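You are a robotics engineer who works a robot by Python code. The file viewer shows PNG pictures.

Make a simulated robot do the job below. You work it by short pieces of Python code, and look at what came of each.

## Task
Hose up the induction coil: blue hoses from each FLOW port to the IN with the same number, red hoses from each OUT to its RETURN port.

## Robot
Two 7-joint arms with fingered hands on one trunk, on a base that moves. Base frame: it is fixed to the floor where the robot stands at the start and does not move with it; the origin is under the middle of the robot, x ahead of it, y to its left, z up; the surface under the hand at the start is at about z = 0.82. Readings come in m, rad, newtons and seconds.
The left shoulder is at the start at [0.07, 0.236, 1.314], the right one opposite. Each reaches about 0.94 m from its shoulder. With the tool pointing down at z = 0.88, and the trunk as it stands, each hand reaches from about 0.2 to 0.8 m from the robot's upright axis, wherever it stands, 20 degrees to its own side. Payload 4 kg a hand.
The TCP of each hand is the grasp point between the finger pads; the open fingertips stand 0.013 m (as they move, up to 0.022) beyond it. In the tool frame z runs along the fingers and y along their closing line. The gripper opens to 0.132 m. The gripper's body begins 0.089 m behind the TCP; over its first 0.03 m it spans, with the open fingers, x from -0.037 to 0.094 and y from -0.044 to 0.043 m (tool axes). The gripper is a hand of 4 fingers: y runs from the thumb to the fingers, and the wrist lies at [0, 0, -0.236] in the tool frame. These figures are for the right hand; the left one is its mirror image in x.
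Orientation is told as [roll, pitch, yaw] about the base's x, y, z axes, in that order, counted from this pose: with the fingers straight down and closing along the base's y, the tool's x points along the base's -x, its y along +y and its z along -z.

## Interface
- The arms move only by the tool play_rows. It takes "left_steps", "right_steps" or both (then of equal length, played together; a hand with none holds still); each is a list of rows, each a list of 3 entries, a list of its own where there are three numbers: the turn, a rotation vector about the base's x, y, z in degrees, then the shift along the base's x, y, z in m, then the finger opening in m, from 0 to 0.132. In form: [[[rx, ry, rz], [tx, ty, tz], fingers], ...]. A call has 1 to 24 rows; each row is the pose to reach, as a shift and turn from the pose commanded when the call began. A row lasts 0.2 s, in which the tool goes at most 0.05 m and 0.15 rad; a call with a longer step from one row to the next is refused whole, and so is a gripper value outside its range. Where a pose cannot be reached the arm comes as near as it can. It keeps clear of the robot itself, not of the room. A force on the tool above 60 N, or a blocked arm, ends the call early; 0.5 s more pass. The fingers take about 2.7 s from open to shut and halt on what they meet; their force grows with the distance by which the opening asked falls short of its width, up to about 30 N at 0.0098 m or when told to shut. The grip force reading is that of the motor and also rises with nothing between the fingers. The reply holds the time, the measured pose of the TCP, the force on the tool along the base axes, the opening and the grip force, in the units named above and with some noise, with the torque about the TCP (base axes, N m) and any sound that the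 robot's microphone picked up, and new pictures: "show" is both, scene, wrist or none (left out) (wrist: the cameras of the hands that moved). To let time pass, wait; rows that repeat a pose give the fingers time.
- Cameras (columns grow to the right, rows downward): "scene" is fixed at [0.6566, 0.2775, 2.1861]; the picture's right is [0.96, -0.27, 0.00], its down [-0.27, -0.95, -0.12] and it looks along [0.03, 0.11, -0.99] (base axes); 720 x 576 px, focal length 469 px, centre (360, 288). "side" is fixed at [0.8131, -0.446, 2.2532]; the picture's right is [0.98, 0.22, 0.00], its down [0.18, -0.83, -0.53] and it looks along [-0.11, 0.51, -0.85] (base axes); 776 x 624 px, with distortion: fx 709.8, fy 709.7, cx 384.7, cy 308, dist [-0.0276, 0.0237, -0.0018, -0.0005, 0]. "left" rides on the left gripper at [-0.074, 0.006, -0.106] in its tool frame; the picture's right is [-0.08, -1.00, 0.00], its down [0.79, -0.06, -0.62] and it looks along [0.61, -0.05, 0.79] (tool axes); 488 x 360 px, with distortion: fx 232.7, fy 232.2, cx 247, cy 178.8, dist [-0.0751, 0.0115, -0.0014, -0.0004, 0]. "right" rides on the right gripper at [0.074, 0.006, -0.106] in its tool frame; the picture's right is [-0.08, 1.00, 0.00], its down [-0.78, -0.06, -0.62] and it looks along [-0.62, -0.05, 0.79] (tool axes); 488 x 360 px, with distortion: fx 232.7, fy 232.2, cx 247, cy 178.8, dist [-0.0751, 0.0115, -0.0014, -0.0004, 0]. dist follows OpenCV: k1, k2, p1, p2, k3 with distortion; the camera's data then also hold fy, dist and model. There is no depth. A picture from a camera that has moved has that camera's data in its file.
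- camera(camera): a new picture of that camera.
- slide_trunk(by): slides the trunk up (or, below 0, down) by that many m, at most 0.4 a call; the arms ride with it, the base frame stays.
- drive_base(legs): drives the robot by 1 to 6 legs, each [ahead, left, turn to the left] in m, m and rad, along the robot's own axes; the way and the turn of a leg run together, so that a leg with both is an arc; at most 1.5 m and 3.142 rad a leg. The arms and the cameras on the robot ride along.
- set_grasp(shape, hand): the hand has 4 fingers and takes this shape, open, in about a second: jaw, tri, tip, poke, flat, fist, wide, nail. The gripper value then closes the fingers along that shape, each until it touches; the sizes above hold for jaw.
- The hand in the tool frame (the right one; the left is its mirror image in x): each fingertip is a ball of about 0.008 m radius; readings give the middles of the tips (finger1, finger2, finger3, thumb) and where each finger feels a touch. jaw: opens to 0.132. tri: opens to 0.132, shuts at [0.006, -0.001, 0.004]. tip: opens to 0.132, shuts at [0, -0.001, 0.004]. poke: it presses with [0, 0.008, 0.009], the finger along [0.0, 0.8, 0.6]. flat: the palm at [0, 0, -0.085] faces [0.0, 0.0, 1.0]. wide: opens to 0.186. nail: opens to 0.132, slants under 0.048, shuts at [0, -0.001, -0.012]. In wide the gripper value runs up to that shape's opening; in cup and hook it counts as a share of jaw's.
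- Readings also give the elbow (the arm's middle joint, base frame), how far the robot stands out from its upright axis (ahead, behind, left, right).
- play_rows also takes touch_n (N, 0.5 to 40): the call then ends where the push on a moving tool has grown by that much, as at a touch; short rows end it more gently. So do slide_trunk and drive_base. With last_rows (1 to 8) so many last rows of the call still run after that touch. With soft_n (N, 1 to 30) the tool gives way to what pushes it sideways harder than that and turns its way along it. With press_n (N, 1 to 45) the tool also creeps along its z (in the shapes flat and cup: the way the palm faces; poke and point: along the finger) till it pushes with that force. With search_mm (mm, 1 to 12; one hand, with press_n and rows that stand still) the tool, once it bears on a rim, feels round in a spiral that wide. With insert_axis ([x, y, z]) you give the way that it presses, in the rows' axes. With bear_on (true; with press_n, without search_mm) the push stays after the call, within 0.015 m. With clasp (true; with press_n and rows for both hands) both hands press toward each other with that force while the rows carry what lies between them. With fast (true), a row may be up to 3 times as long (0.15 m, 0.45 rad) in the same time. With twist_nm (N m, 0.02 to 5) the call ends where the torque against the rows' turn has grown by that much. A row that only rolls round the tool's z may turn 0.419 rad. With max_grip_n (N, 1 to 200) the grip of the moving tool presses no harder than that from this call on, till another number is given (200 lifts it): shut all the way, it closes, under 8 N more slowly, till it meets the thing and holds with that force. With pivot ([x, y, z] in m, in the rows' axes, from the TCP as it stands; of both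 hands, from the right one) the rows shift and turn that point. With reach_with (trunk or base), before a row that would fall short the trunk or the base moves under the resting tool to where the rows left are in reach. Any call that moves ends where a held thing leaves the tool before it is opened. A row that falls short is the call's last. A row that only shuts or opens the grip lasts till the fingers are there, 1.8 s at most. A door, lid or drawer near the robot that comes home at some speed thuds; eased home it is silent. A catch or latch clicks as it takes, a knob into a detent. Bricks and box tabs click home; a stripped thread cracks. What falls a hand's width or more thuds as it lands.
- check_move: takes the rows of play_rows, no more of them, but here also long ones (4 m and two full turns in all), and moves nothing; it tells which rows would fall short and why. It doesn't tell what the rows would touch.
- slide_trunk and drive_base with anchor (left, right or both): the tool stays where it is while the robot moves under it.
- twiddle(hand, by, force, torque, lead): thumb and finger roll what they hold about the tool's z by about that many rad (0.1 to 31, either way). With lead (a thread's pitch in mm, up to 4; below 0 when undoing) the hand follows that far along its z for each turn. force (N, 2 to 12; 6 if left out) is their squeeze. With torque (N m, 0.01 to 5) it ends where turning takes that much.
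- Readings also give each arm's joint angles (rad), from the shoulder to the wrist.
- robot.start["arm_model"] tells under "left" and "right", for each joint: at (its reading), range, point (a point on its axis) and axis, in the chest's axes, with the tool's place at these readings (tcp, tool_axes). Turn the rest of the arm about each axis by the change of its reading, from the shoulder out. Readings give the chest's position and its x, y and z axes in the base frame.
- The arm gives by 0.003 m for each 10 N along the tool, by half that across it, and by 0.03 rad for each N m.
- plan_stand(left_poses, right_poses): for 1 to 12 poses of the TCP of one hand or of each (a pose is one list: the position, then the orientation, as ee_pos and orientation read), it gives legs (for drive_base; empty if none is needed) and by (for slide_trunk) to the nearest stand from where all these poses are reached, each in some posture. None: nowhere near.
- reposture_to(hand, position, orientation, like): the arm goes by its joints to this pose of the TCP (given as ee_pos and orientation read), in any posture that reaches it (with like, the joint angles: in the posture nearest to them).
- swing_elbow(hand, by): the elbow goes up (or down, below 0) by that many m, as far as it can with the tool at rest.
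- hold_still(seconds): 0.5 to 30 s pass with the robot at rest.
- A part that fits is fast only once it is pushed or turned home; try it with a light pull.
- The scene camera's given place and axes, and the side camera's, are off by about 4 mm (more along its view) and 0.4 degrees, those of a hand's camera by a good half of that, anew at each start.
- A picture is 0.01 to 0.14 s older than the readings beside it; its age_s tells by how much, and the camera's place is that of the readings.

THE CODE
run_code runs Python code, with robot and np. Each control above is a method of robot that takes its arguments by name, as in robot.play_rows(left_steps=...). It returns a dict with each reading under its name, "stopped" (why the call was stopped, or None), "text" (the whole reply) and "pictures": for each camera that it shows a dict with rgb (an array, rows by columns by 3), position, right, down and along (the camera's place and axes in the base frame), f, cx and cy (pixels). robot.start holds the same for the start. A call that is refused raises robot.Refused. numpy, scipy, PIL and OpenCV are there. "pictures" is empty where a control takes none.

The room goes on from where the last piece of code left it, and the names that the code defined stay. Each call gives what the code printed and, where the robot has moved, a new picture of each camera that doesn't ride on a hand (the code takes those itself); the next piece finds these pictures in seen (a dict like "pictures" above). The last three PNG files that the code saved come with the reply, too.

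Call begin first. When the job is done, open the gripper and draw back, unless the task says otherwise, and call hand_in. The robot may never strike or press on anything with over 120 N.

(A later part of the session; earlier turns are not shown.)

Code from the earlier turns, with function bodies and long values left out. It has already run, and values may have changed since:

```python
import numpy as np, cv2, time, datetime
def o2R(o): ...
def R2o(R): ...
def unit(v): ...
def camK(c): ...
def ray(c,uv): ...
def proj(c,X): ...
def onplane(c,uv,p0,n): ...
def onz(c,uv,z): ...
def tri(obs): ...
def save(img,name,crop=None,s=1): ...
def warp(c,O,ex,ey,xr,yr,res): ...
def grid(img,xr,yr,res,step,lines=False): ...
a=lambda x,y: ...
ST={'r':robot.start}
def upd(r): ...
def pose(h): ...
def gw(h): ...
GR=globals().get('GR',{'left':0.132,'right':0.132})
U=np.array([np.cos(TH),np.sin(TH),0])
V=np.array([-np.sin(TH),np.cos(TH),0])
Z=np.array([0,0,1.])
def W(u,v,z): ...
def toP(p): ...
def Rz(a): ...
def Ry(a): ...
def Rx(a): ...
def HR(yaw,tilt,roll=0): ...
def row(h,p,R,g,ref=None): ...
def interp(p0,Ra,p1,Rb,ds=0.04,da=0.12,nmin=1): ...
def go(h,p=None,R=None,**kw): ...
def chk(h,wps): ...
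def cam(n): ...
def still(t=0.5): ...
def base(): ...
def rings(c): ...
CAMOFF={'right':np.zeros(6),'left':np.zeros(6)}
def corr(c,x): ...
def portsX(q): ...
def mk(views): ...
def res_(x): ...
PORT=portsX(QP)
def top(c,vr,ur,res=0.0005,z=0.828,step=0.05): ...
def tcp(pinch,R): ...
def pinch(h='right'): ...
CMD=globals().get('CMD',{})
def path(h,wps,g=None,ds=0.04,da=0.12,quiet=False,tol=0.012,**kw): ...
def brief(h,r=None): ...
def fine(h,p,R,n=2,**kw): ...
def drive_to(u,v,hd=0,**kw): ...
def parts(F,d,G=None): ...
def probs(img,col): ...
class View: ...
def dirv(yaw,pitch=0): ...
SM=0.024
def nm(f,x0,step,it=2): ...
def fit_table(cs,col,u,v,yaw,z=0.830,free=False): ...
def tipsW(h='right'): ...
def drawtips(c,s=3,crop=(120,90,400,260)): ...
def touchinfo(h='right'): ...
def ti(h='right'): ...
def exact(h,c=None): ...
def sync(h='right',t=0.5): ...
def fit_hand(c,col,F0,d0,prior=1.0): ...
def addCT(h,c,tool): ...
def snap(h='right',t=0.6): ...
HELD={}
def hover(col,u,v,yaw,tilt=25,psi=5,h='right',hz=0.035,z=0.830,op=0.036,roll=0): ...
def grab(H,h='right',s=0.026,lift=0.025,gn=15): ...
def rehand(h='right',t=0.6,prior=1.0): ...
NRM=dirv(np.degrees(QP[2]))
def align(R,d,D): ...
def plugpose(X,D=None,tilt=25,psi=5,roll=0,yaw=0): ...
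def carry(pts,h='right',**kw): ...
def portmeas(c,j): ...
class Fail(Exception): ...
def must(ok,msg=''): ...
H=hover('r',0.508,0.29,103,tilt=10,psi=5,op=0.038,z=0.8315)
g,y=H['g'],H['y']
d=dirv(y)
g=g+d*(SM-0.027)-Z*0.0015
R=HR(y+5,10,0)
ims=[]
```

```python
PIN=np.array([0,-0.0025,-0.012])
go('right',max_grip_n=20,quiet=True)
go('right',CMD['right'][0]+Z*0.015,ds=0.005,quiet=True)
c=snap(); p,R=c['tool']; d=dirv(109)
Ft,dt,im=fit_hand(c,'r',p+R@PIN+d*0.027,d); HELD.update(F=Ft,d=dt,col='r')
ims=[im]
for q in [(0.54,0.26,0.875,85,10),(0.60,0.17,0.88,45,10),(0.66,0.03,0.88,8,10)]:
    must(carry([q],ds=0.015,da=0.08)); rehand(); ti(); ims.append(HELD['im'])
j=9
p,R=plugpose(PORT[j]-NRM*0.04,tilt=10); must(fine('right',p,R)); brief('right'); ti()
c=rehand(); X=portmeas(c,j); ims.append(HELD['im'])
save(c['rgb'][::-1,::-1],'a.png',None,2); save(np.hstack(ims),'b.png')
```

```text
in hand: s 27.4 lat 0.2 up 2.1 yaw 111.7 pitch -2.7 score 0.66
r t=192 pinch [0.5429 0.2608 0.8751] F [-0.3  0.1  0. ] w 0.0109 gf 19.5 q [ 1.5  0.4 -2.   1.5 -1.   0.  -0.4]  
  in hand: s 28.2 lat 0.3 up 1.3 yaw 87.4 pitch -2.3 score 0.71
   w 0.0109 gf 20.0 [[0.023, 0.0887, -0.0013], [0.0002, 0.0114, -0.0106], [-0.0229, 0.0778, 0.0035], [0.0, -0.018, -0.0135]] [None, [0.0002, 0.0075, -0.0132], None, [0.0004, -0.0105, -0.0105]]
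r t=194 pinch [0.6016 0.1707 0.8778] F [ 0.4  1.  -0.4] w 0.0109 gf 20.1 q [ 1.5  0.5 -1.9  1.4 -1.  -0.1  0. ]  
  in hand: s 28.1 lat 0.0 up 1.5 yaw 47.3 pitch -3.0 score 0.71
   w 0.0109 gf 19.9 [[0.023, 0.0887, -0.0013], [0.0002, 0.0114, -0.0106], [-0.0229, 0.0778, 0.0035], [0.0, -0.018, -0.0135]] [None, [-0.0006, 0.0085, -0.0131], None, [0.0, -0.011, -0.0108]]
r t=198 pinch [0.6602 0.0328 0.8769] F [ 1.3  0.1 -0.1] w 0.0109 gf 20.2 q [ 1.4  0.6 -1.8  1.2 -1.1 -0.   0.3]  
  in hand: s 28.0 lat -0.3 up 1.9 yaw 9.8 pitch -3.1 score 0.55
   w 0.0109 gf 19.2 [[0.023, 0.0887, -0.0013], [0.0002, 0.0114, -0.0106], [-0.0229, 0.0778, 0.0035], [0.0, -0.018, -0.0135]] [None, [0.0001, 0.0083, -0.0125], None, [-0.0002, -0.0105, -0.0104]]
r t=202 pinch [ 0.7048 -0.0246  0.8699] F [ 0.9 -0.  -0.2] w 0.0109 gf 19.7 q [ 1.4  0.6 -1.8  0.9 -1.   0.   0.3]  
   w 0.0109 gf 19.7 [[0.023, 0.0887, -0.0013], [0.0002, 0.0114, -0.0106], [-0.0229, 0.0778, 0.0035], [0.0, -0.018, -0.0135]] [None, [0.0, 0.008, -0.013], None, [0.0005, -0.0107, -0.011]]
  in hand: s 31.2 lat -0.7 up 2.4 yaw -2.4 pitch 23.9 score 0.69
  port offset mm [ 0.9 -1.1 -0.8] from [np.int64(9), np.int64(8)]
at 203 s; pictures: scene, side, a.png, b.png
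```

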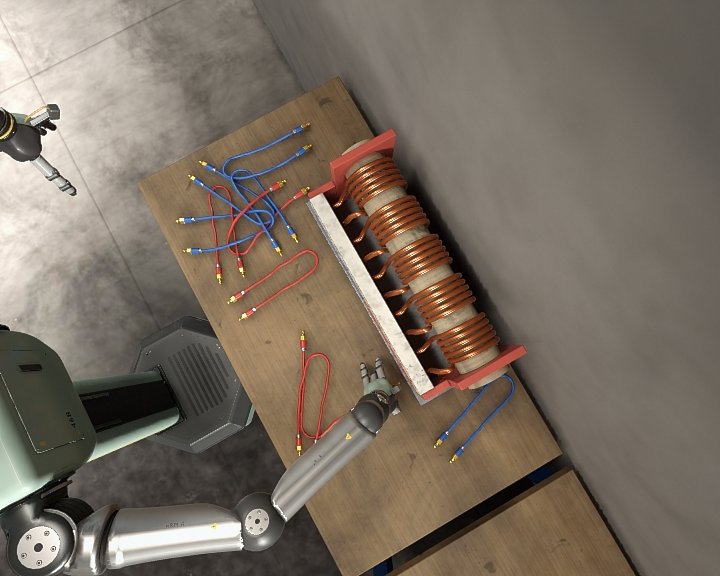

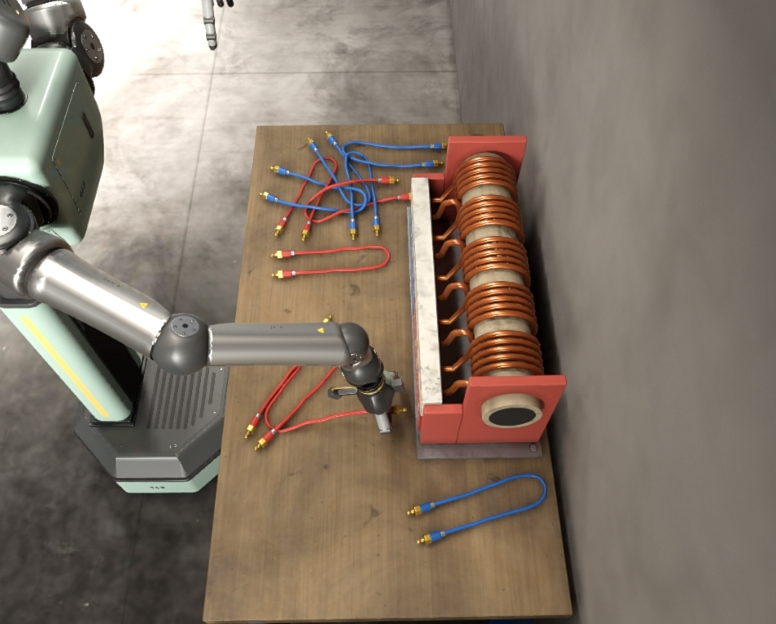

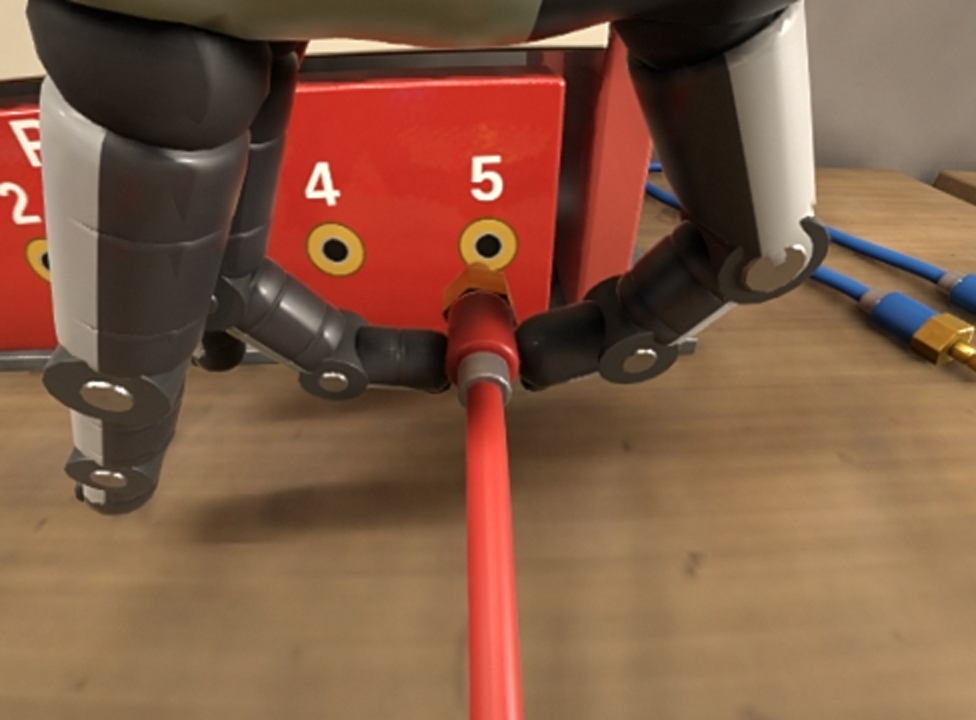

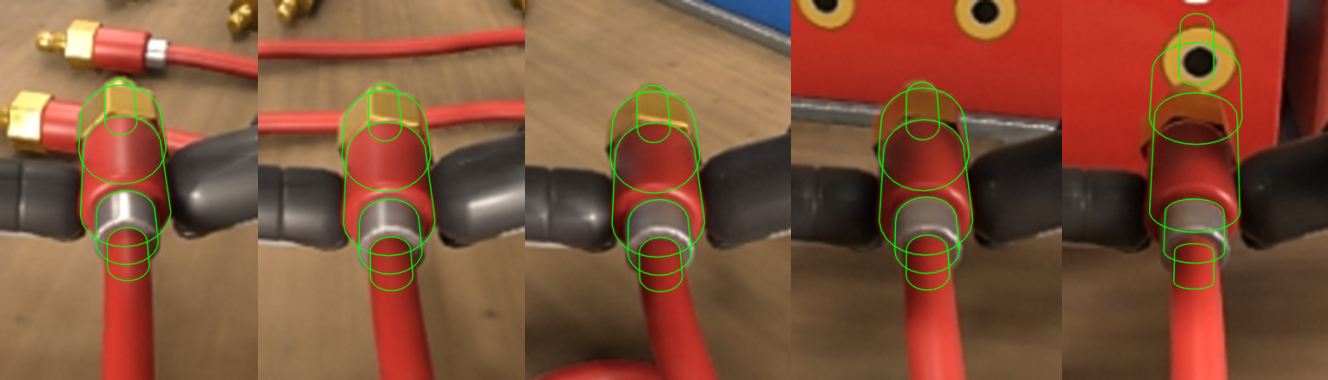

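```python
R=HR(50,10); d=dirv(47.3,-3); HELD['d']=R.T@d; HELD['F']=PIN+R.T@(d*0.0281+Z*0.0015)
X0=PORT[9]+W(0,-0.0011,-0.0008)
p,R=plugpose(X0-NRM*0.022,tilt=10); must(fine('right',p,R))
c=snap(); X=portmeas(c,9)
def face(h='right'):
    p,R=exact(h); return p+R@HELD['F']
def plog(X,h='right'):
    r=ST['r']; F=np.array(r.get(h+'_mean force',r[h+'_force'])); e=toP(face(h)-X)*1000
    ex=[l for l in r['text'].split('\n') if not any(l.startswith(s) for s in ('clock','left_','right_','trunk travel','robot x','stands out','chest','right joints allow','left joints allow'))]
    tc=r.get(h+'_touch'); print('  e',e.round(1),'F',toP(F).round(1),'w %.4f'%gw(h),''.join('-x'[t is not None] for t in tc) if tc else '',' | '.join(ex)[:200]); return e,toP(F)
plog(X0); ims=[c['rgb'][::-1,::-1]]
for s in [0.018,0.016,0.014,0.012,0.010,0.008]:
    p,R=plugpose(X0-NRM*s,tilt=10); ok=go('right',p,R,ds=0.001,quiet=True,touch_n=4); plog(X0)
    still(); e,F=plog(X0)
    if not ok or F[0]<-3: break
ims.append(cam('right')['rgb'][::-1,::-1])
save(np.hstack(ims),'a.png',None,1.8)
```

```text
e [-22.1  -1.5  -1.2] F [ 0.2  0.4 -0.3] w 0.0108 -x-x 
  e [-18.3   0.3   2.1] F [ 0.8  0.2 -0.6] w 0.0108 -x-x 
  e [-18.    0.2   1.9] F [-0.3  0.3 -0.4] w 0.0108 -x-x 
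  e [-15.7  -0.8   1.4] F [-0.3 -0.   0. ] w 0.0108 -x-x 
  e [-15.8  -0.6   1.3] F [-0.3  0.4 -0.7] w 0.0108 -x-x 
  e [-14.5  -1.6   1.5] F [-1.   0.5 -1.4] w 0.0108 -x-x 
  e [-14.4  -1.8   1.5] F [ 0.2  0.3 -0.4] w 0.0108 -x-x 
  e [-12.7  -0.5   0.8] F [ 0.5 -0.  -0.1] w 0.0108 -x-x 
  e [-12.7  -0.3   0.7] F [-0.5  0.5 -0.4] w 0.0108 -x-x 
  e [-9.8 -1.1  1.2] F [-1.3 -0.4 -1.4] w 0.0108 -x-x 
  e [-9.8 -1.1  1.5] F [-0.7 -0.7 -1.1] w 0.0111 -x-x 
  e [-9.3 -0.4  0.4] F [-4.6  0.5 -0.9] w 0.0112 -x-x 
  e [-9.1 -0.4  0.3] F [-4.3  0.3 -1.6] w 0.0112 -x-x
at 215 s; pictures: scene, side, a.png
```

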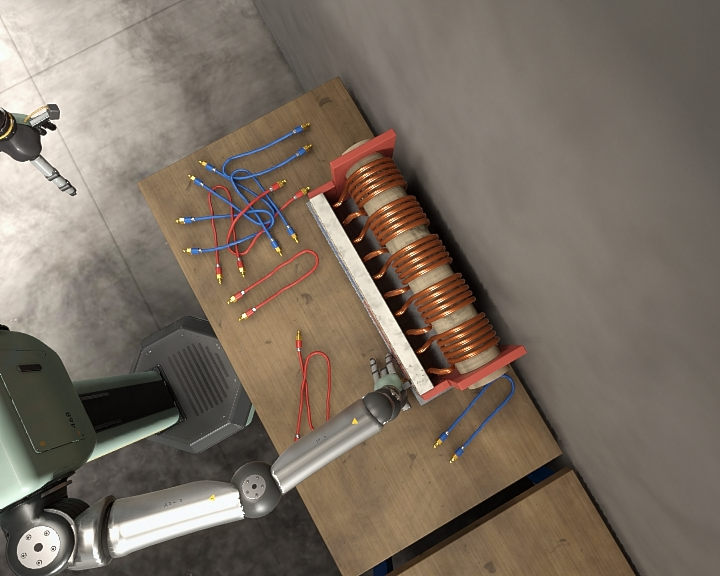

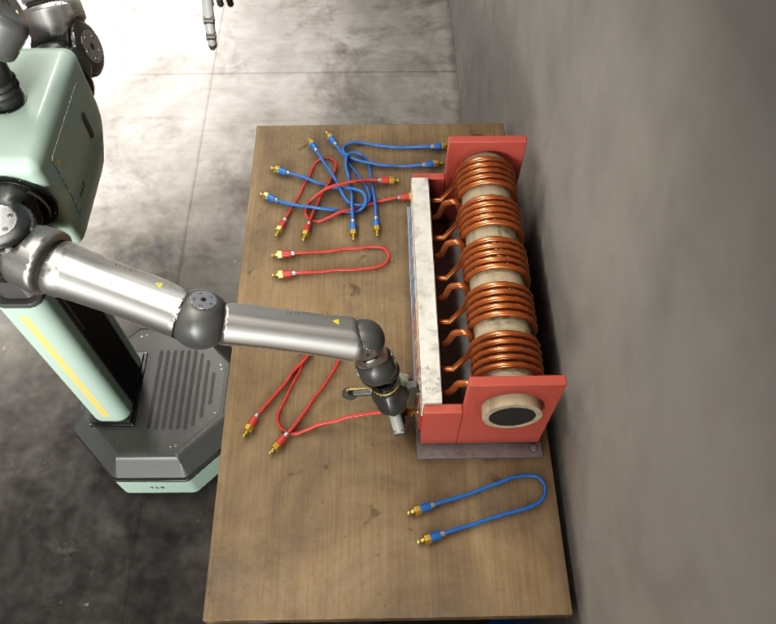

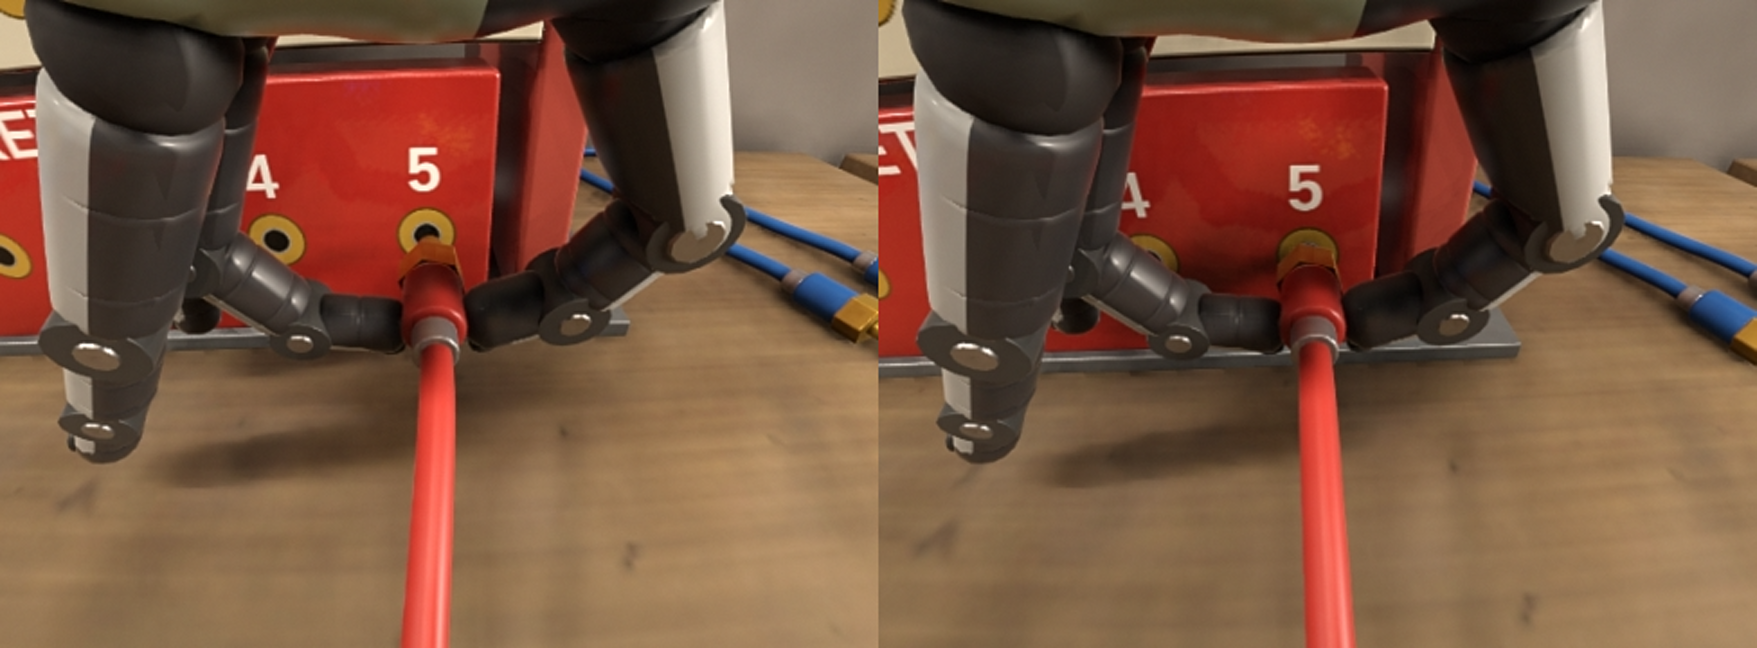

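```python
for i in range(3):
    r=still(0.5); print(toP(np.array(r['right_mean force'])),toP(np.array(r['right_torque'])))
print('face rel tcp',toP(exact('right')[1]@HELD['F']))
c=cam('side'); uv=proj(c,pinch()).astype(int); save(c['rgb'],'a.png',(uv[0]-80,uv[1]-80,uv[0]+60,uv[1]+40),6)
c=cam('scene'); uv=proj(c,pinch()).astype(int); save(c['rgb'],'b.png',(uv[0]-60,uv[1]-60,uv[0]+50,uv[1]+40),7)
```

```text
[-4.3415 -0.0143 -1.29  ] [-0.0505 -0.0394 -0.01  ]
[-4.8056  0.4972 -1.19  ] [ 0.0296 -0.0482  0.03  ]
[-4.4638  0.0766 -1.1   ] [0.   0.   0.02]
face rel tcp [ 0.0255 -0.0027  0.0131]
at 217 s; pictures: scene, side, a.png, b.png
```

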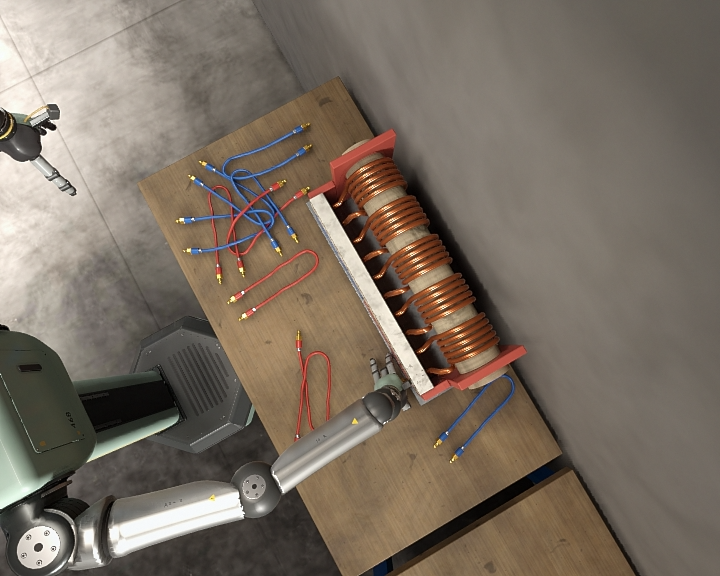

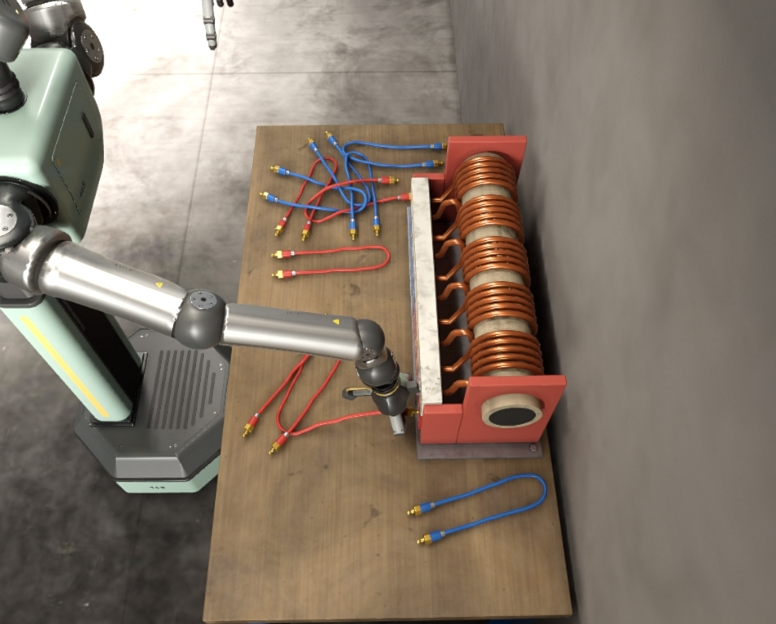

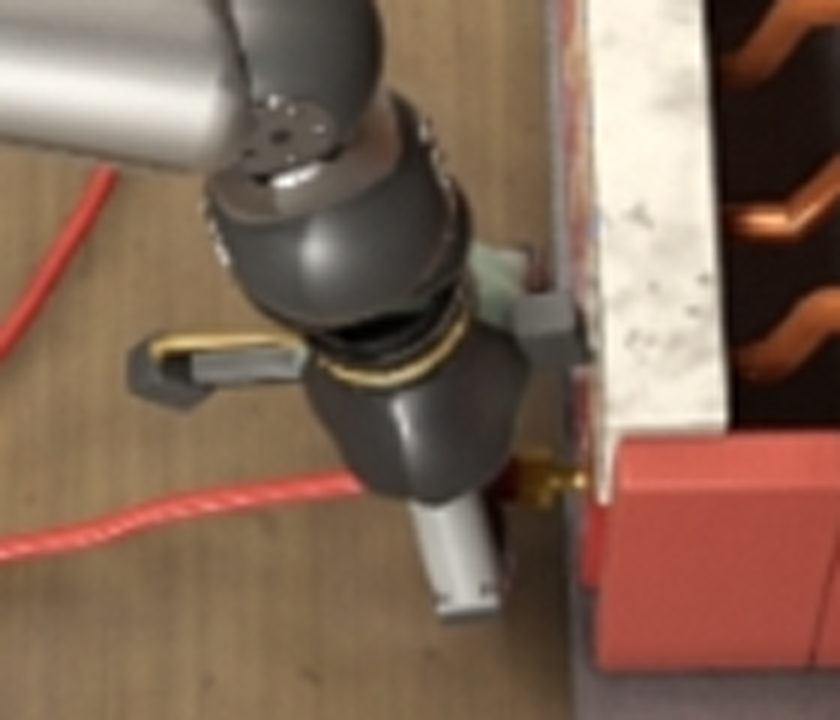

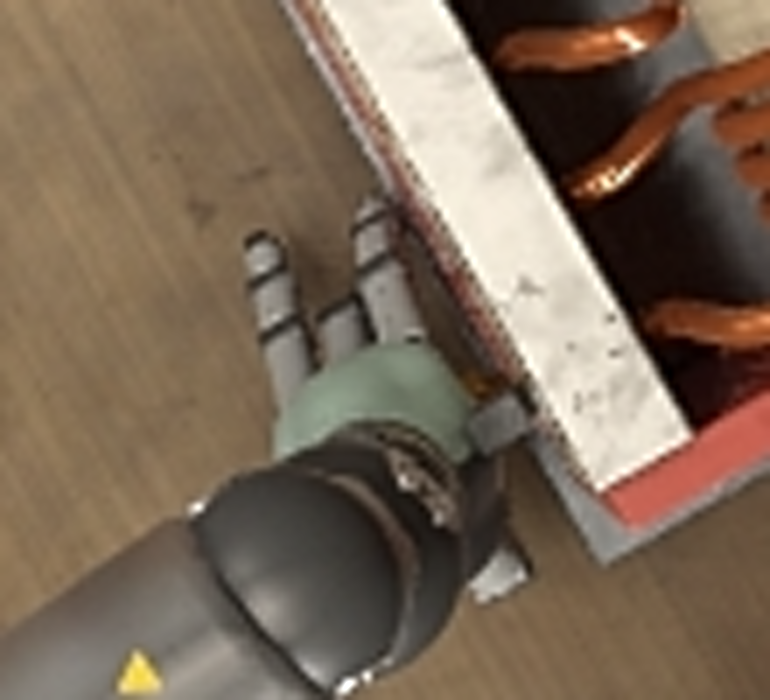

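```python
def plog(X,h='right'):
    r=ST['r']; F=np.array(r.get(h+'_mean force',r[h+'_force'])); e=toP(face(h)-X)*1000
    ex=[l for l in r['text'].split('\n') if not any(l.startswith(s) for s in ('clock','left_','right_','trunk travel','robot x','stands out','chest','right joints allow','left joints allow'))]
    tc=r.get(h+'_touch'); print('  e',e.round(1),'F',toP(F).round(1),'T',toP(np.array(r[h+'_torque'])).round(2),'w %.4f'%gw(h),''.join('-x'[t is not None] for t in tc) if tc else '',' | '.join(ex)[:200]); return e,toP(F)
go('right',max_grip_n=28,quiet=True)
for i in range(8):
    ok=go('right',CMD['right'][0]+NRM*0.0015,quiet=True); e,F=plog(X0)
    if not ok or F[0]<-20 or abs(toP(np.array(ST['r']['right_torque']))[1])>0.7: break
still(); plog(X0)
save(cam('right')['rgb'][::-1,::-1],'a.png',None,1.8)
```

```text
e [-8.1 -1.5 -0.1] F [-6.2  1.3 -1. ] T [ 0.03 -0.05  0.03] w 0.0105 -x-x 
  e [-5.4 -1.6 -0.2] F [-4.6  1.6 -1.8] T [-0.05 -0.06  0.  ] w 0.0105 -x-x 
  e [-3.4 -1.1  0.5] F [-5.1 -0.5 -1.8] T [-0.   -0.02  0.05] w 0.0105 -x-x 
  e [-2.9 -1.   0.2] F [-6.6  0.9 -0.5] T [ 0.01 -0.06 -0.01] w 0.0105 -x-x 
  e [-2.3 -1.1 -0.9] F [-11.5   0.6  -2.2] T [ 0.02 -0.12  0.  ] w 0.0105 -x-x 
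  e [-2.  -1.4 -2.2] F [-12.7   0.6  -1.5] T [-0.03 -0.15  0.08] w 0.0105 -xxx 
  e [-1.9 -1.  -0.1] F [-16.1   0.   -1.9] T [-0.   -0.17  0.08] w 0.0105 -xxx 
  e [-0.4 -1.7 -1.1] F [-18.6   1.2  -2. ] T [-0.02 -0.21  0.18] w 0.0105 -xxx 
  e [-0.4 -1.7 -1.2] F [-19.4   0.9  -1.4] T [-0.04 -0.2   0.16] w 0.0105 -xxx
at 223 s; pictures: scene, side, a.png
```

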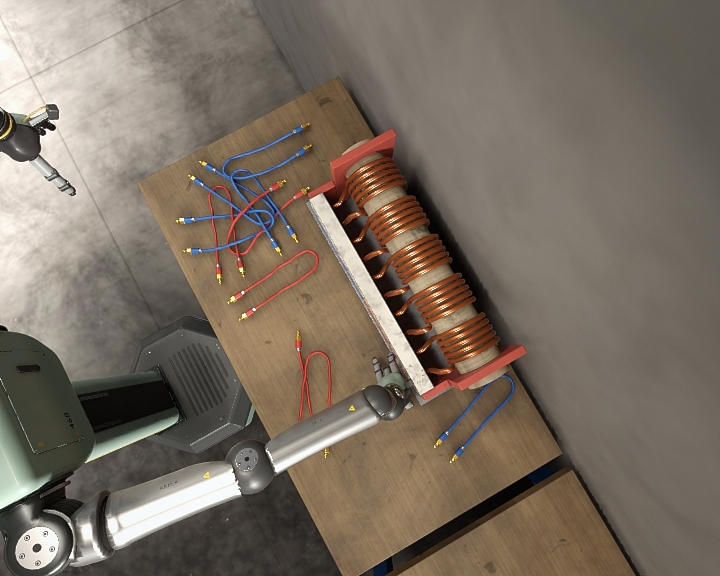

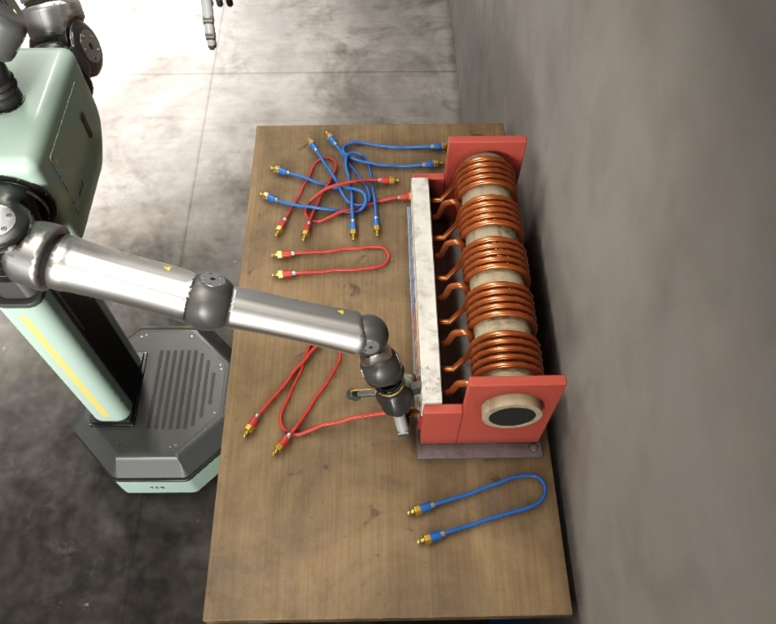

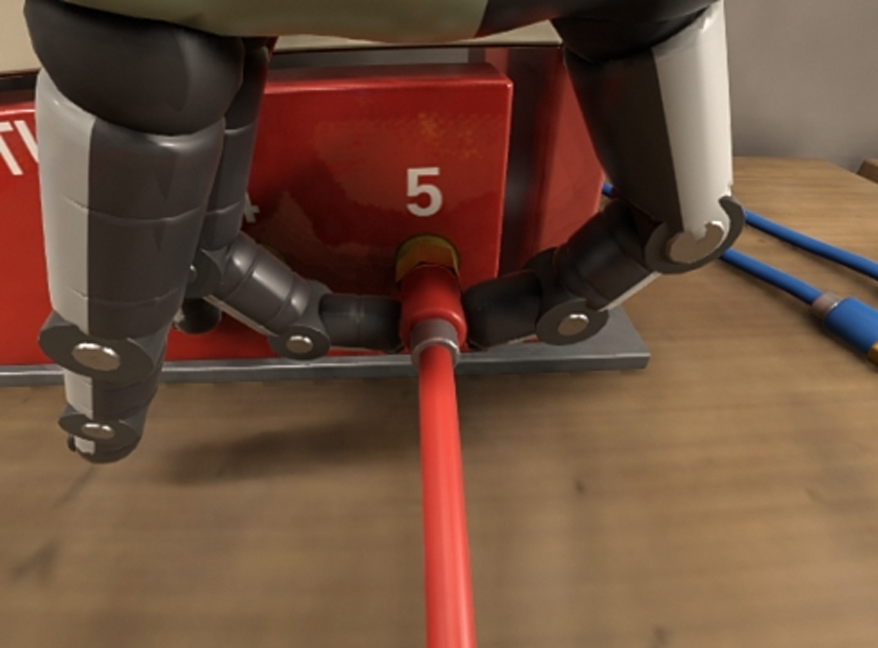

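```python
for i in range(2):
    ok=go('right',CMD['right'][0]+NRM*0.0015,quiet=True); e,F=plog(X0)
print([k for k in ST['r'].keys()])
ca=cam('right')
for i in range(9):
    ok=go('right',CMD['right'][0]-NRM*0.0015,quiet=True); e,F=plog(X0)
    if F[0]>3.5: break
still(); plog(X0)
cb=cam('right')
cs=cam('side'); uv=proj(cs,pinch()).astype(int)
save(np.hstack([ca['rgb'][130:250,190:310][::-1,::-1],cb['rgb'][130:250,190:310][::-1,::-1],cv2.resize(cs['rgb'][uv[1]-30:uv[1]+30,uv[0]-25:uv[0]+35],None,fx=2,fy=2,interpolation=cv2.INTER_CUBIC)]),'a.png',None,4)
```

```text
e [ 1.9 -0.9 -1.7] F [-20.2   0.2  -0.9] T [ 0.03 -0.24  0.47] w 0.0105 -xxx 
  e [ 0.2 -2.8 -1.4] F [-23.8  -0.4  -0.6] T [-0.03 -0.21  0.62] w 0.0105 -xxx 
['stopped', 'text', 'clock', 'left_ee_pos', 'left_orientation', 'left_force', 'left_torque', 'left_grip_width', 'left_grip_force', 'left_shape', 'left_fingertips', 'left_joint angles', 'left_elbow', 'right_ee_pos', 'right_orientation', 'right_force', 'right_torque', 'right_grip_width', 'right_grip_force', 'right_shape', 'right_fingertips', 'right_touch', 'right_joint angles', 'right_elbow', "right joints allow a turn about the tool's z of", 'trunk travel left (down, up)', 'robot x, y, heading', 'stands out', 'chest position', 'chest axes', 'pictures']
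  e [ 0.2 -2.7 -1. ] F [-20.2  -0.4  -2.2] T [-0.06 -0.17  0.61] w 0.0105 -xxx 
  e [ 2.1 -0.7 -0.2] F [-14.1   0.3  -2. ] T [-0.07 -0.1   0.54] w 0.0105 -xxx 
  e [ 1.2 -0.9 -1.8] F [-10.3  -0.7  -2.3] T [-0.03 -0.02  0.49] w 0.0105 -xxx 
  e [ 1.  -0.7 -1.7] F [-6.5 -0.8 -2.6] T [-0.04 -0.01  0.4 ] w 0.0104 -xxx 
  e [ 0.6 -1.   0.3] F [-1.6 -0.1 -2.7] T [-0.13  0.09  0.36] w 0.0101 -xxx 
  e [ 1.  -0.2 -0.6] F [ 3.7 -0.4 -2.6] T [-0.18  0.07  0.31] w 0.0104 -xxx 
  e [ 1.  -0.2 -0.6] F [ 3.5 -0.6 -3.4] T [-0.17  0.15  0.32] w 0.0104 -xxx
at 228 s; pictures: scene, side, a.png
```

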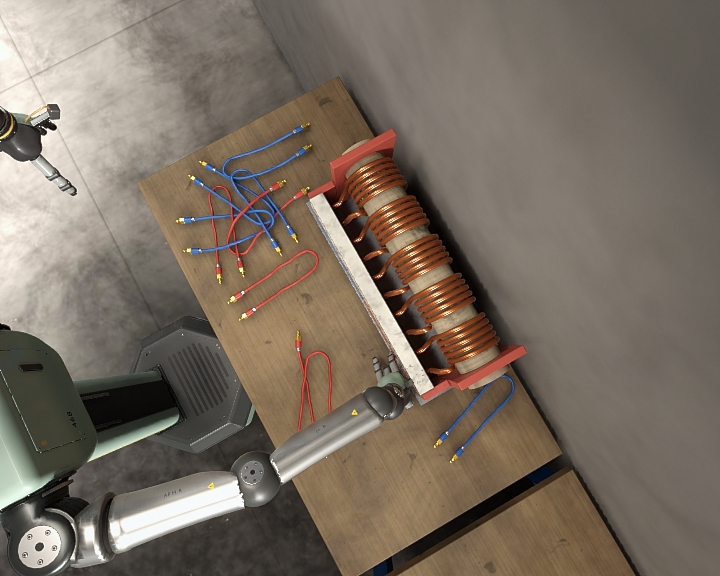

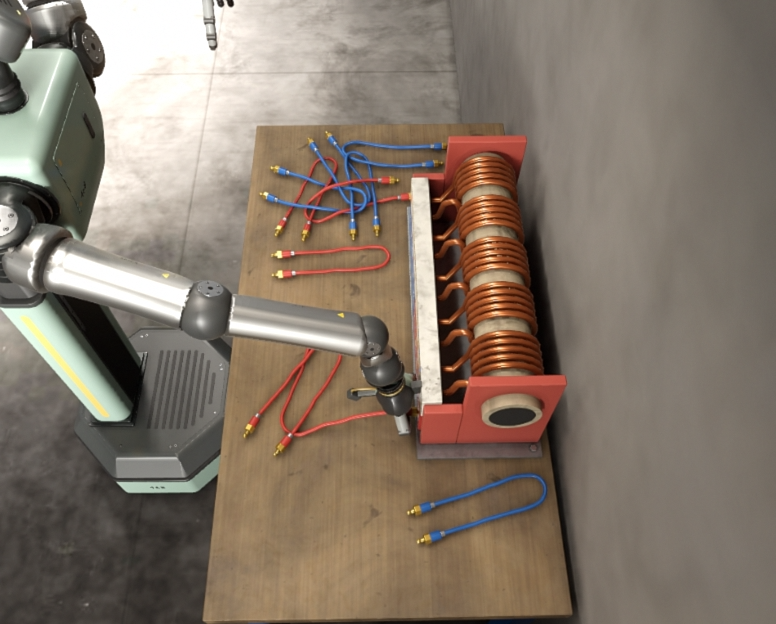

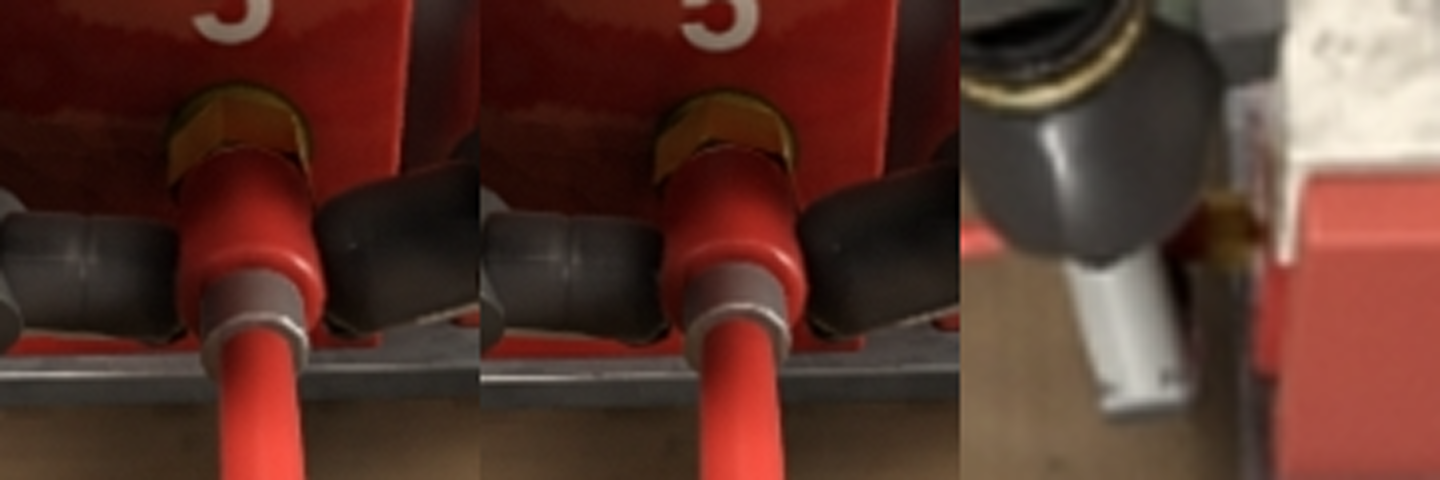

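```python
go('right',CMD['right'][0]+NRM*0.002,quiet=True); plog(X0)
go('right',g=0.036,quiet=True); still(); plog(X0); ti()
sync(); p,R=CMD['right']
must(go('right',p-NRM*0.012,ds=0.005,touch_n=6,quiet=True))
must(go('right',p-NRM*0.02+Z*0.05,ds=0.01,quiet=True))
R=HR(75,15); 
print(chk('right',[(tcp(W(0.68,-0.09,0.93),R),R),(tcp(W(0.715,-0.09,0.90),R),R)]))
must(go('right',tcp(W(0.68,-0.09,0.94),R),R)); 
must(go('right',tcp(W(0.685,-0.07,0.915),R),R)); c=snap()
save(c['rgb'][::-1,::-1],'a.png',None,2)
```

```text
e [ 0.9 -0.3 -0.6] F [-2.7 -0.7 -2.7] T [-0.08  0.09  0.35] w 0.0104 -xxx 
  e [ 0.6 -1.1  1.3] F [ 0.   0.4 -0.1] T [-0.03 -0.02 -0.03] w 0.0364  
   w 0.0364 gf 0.1 [[0.0225, 0.102, -0.0118], [-0.0002, 0.0259, -0.0108], [-0.0232, 0.1034, -0.013], [0.0002, -0.0271, -0.0129]] None
every row is in reach
right fingertips at the last pose, as now bent (base frame): [[0.613, 0.058, 0.895], [0.689, 0.078, 0.9], [0.613, 0.102, 0.908], [0.743, 0.076, 0.902]]
r t=238 pinch [ 0.6779 -0.0914  0.9402] F [-0.1  0.5  0.1] w 0.0364 gf 0.0 q [ 1.6  0.6 -2.3  0.7 -0.9  0.7 -1. ]  
r t=239 pinch [ 0.6863 -0.0698  0.915 ] F [0.6 0.2 1.1] w 0.0364 gf 0.1 q [ 1.6  0.5 -2.3  0.7 -0.9  0.7 -0.9]
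at 240 s; pictures: scene, side, a.png
```

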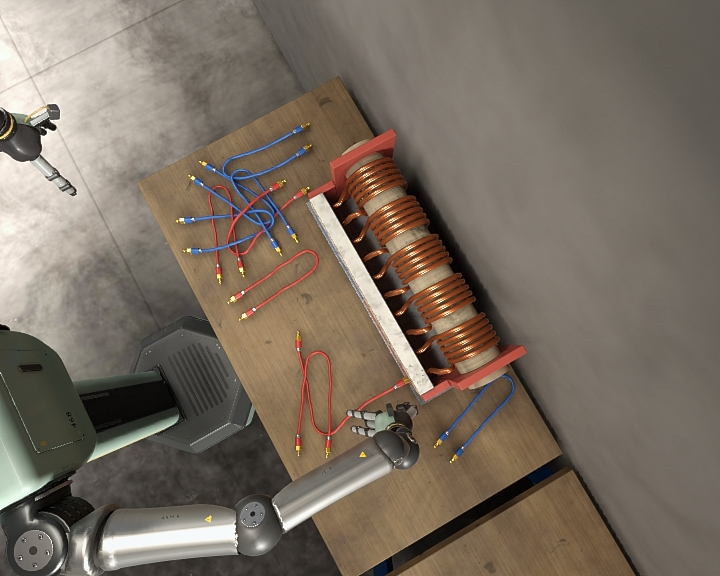

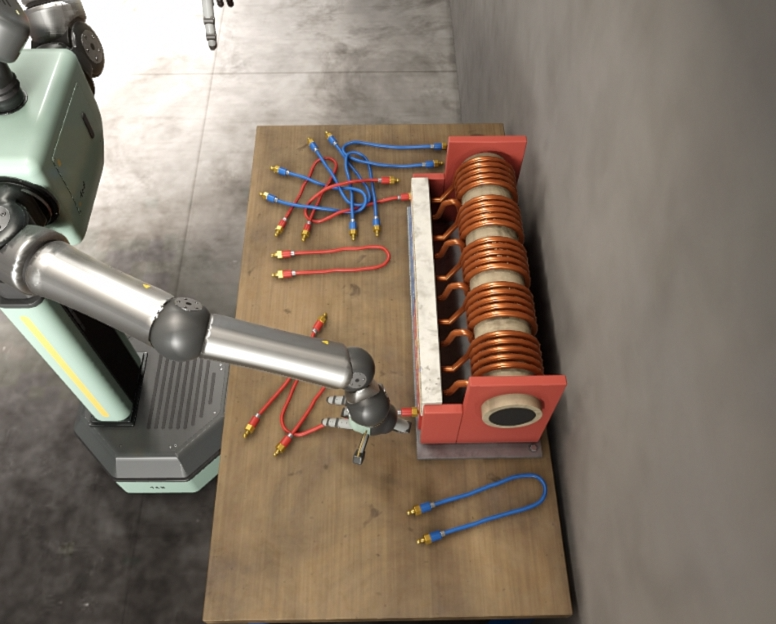

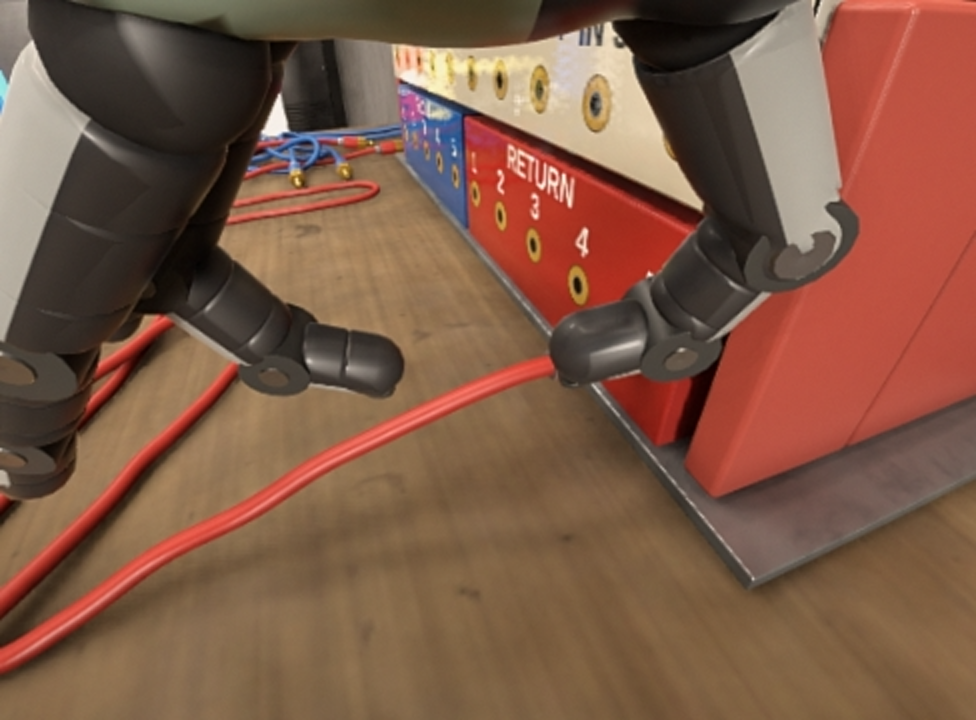

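```python
R=HR(70,15)
must(go('right',tcp(W(0.69,-0.03,0.95),R),R)); c=snap()
must(go('right',tcp(W(0.69,-0.09,0.985),R),R)); c2=snap()
ims=[]
for cc in (c,c2):
    uv=proj(cc,X0-NRM*0.02).astype(int); 
    w=View(cc,X0,NRM,'r',pad=0.012); ims+= [cv2.resize(w.im[::-1,::-1],None,fx=380/w.im.shape[0],fy=380/w.im.shape[0]),w.show(X0,NRM)]
save(np.hstack(ims),'a.png',None,1)
res=0.001
def topview(name='scene',vr=(0.9,-0.45),ur=(1.06,0.32),res=0.001,c=None):
    c=c or cam(name); im=warp(c,[0,0,0.829],-V,U,(-vr[0],-vr[1]),ur,res); return grid(im,vr,ur,res,0.05 if res<0.0009 else 0.1)
save(topview(vr=(0.5,-0.2),ur=(0.8,0.33),res=0.0007),'b.png')
```

```text
r t=241 pinch [ 0.6906 -0.0277  0.9504] F [-0.4  0.6  0.3] w 0.0364 gf 0.0 q [ 1.6  0.6 -2.1  0.9 -1.   0.6 -0.8]  
r t=242 pinch [ 0.6899 -0.088   0.9858] F [ 0.2 -1.   0.1] w 0.0364 gf 0.1 q [ 1.7  0.6 -2.3  0.7 -1.   0.7 -0.9]
at 243 s; pictures: scene, side, b.png
```

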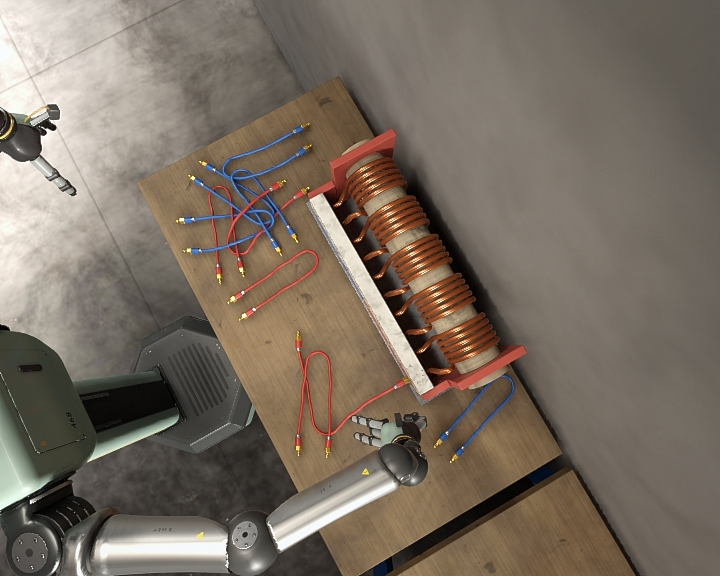

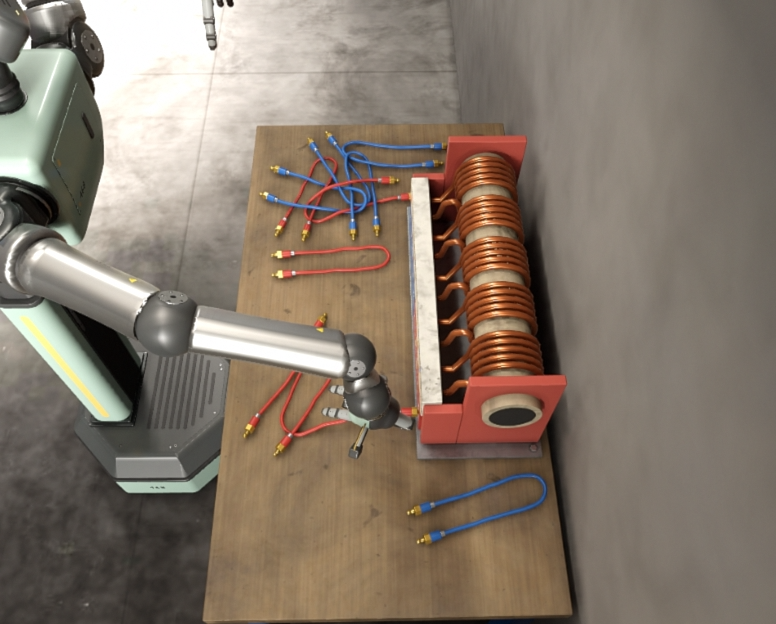

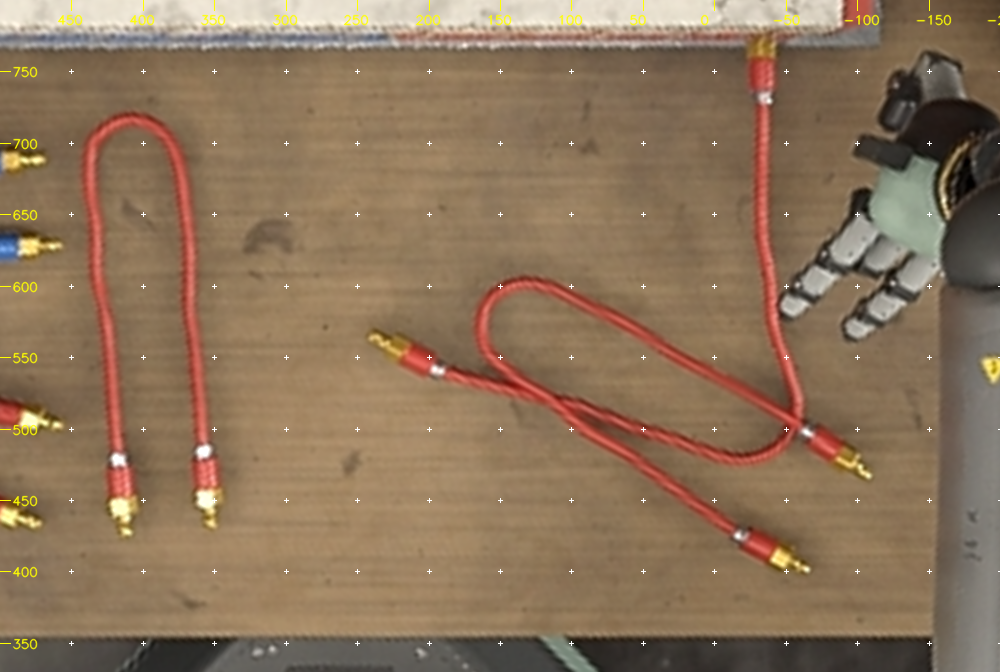

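View /workdir/runs/start0/a.png

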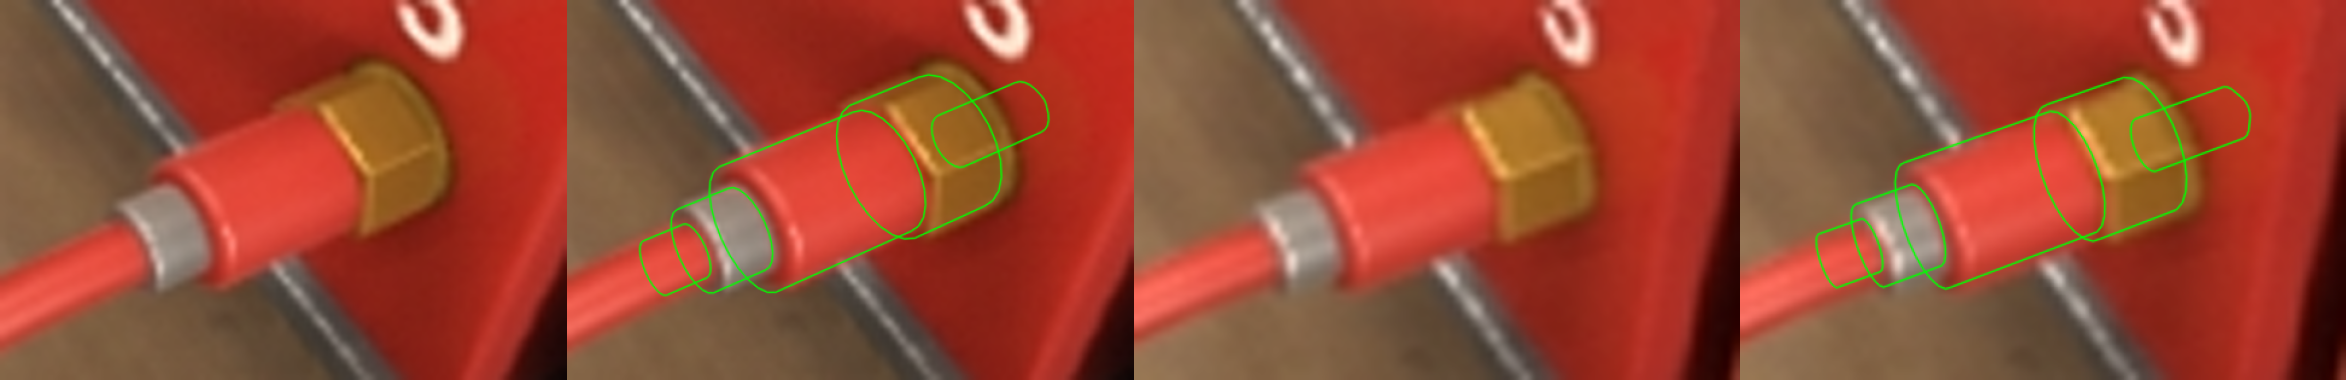

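```python
cc=corr(cb,CAMOFF['right']); p,R=exact('right',cb); P0=p+R@PIN
res=0.0002
im=warp(cc,P0,-R[:,1],-R[:,2],(-0.12,0.11),(0.10,-0.03),res)
im=np.clip(im.astype(float)*1.6,0,255).astype(np.uint8)
im=grid(im,(0.12,-0.11),(0.10,-0.03),res,0.02)
for roll,colr in ((0,(0,255,0)),(-12,(0,255,255)),(-20,(255,0,255))):
    a=np.radians(roll)
    for (dv,dz) in [(-0.056,0),(0.056,0),(-0.056,0.085),(-0.112,0)]:
        y_=dv*np.cos(a)+dz*np.sin(a); z_=-dv*np.sin(a)+dz*np.cos(a)
        cv2.circle(im,(int((0.12-y_)/res),int((0.10-z_)/res)),int(0.009/res),colr,1,cv2.LINE_AA)
save(im,'a.png')
```

```text
at 243 s; pictures: a.png
```

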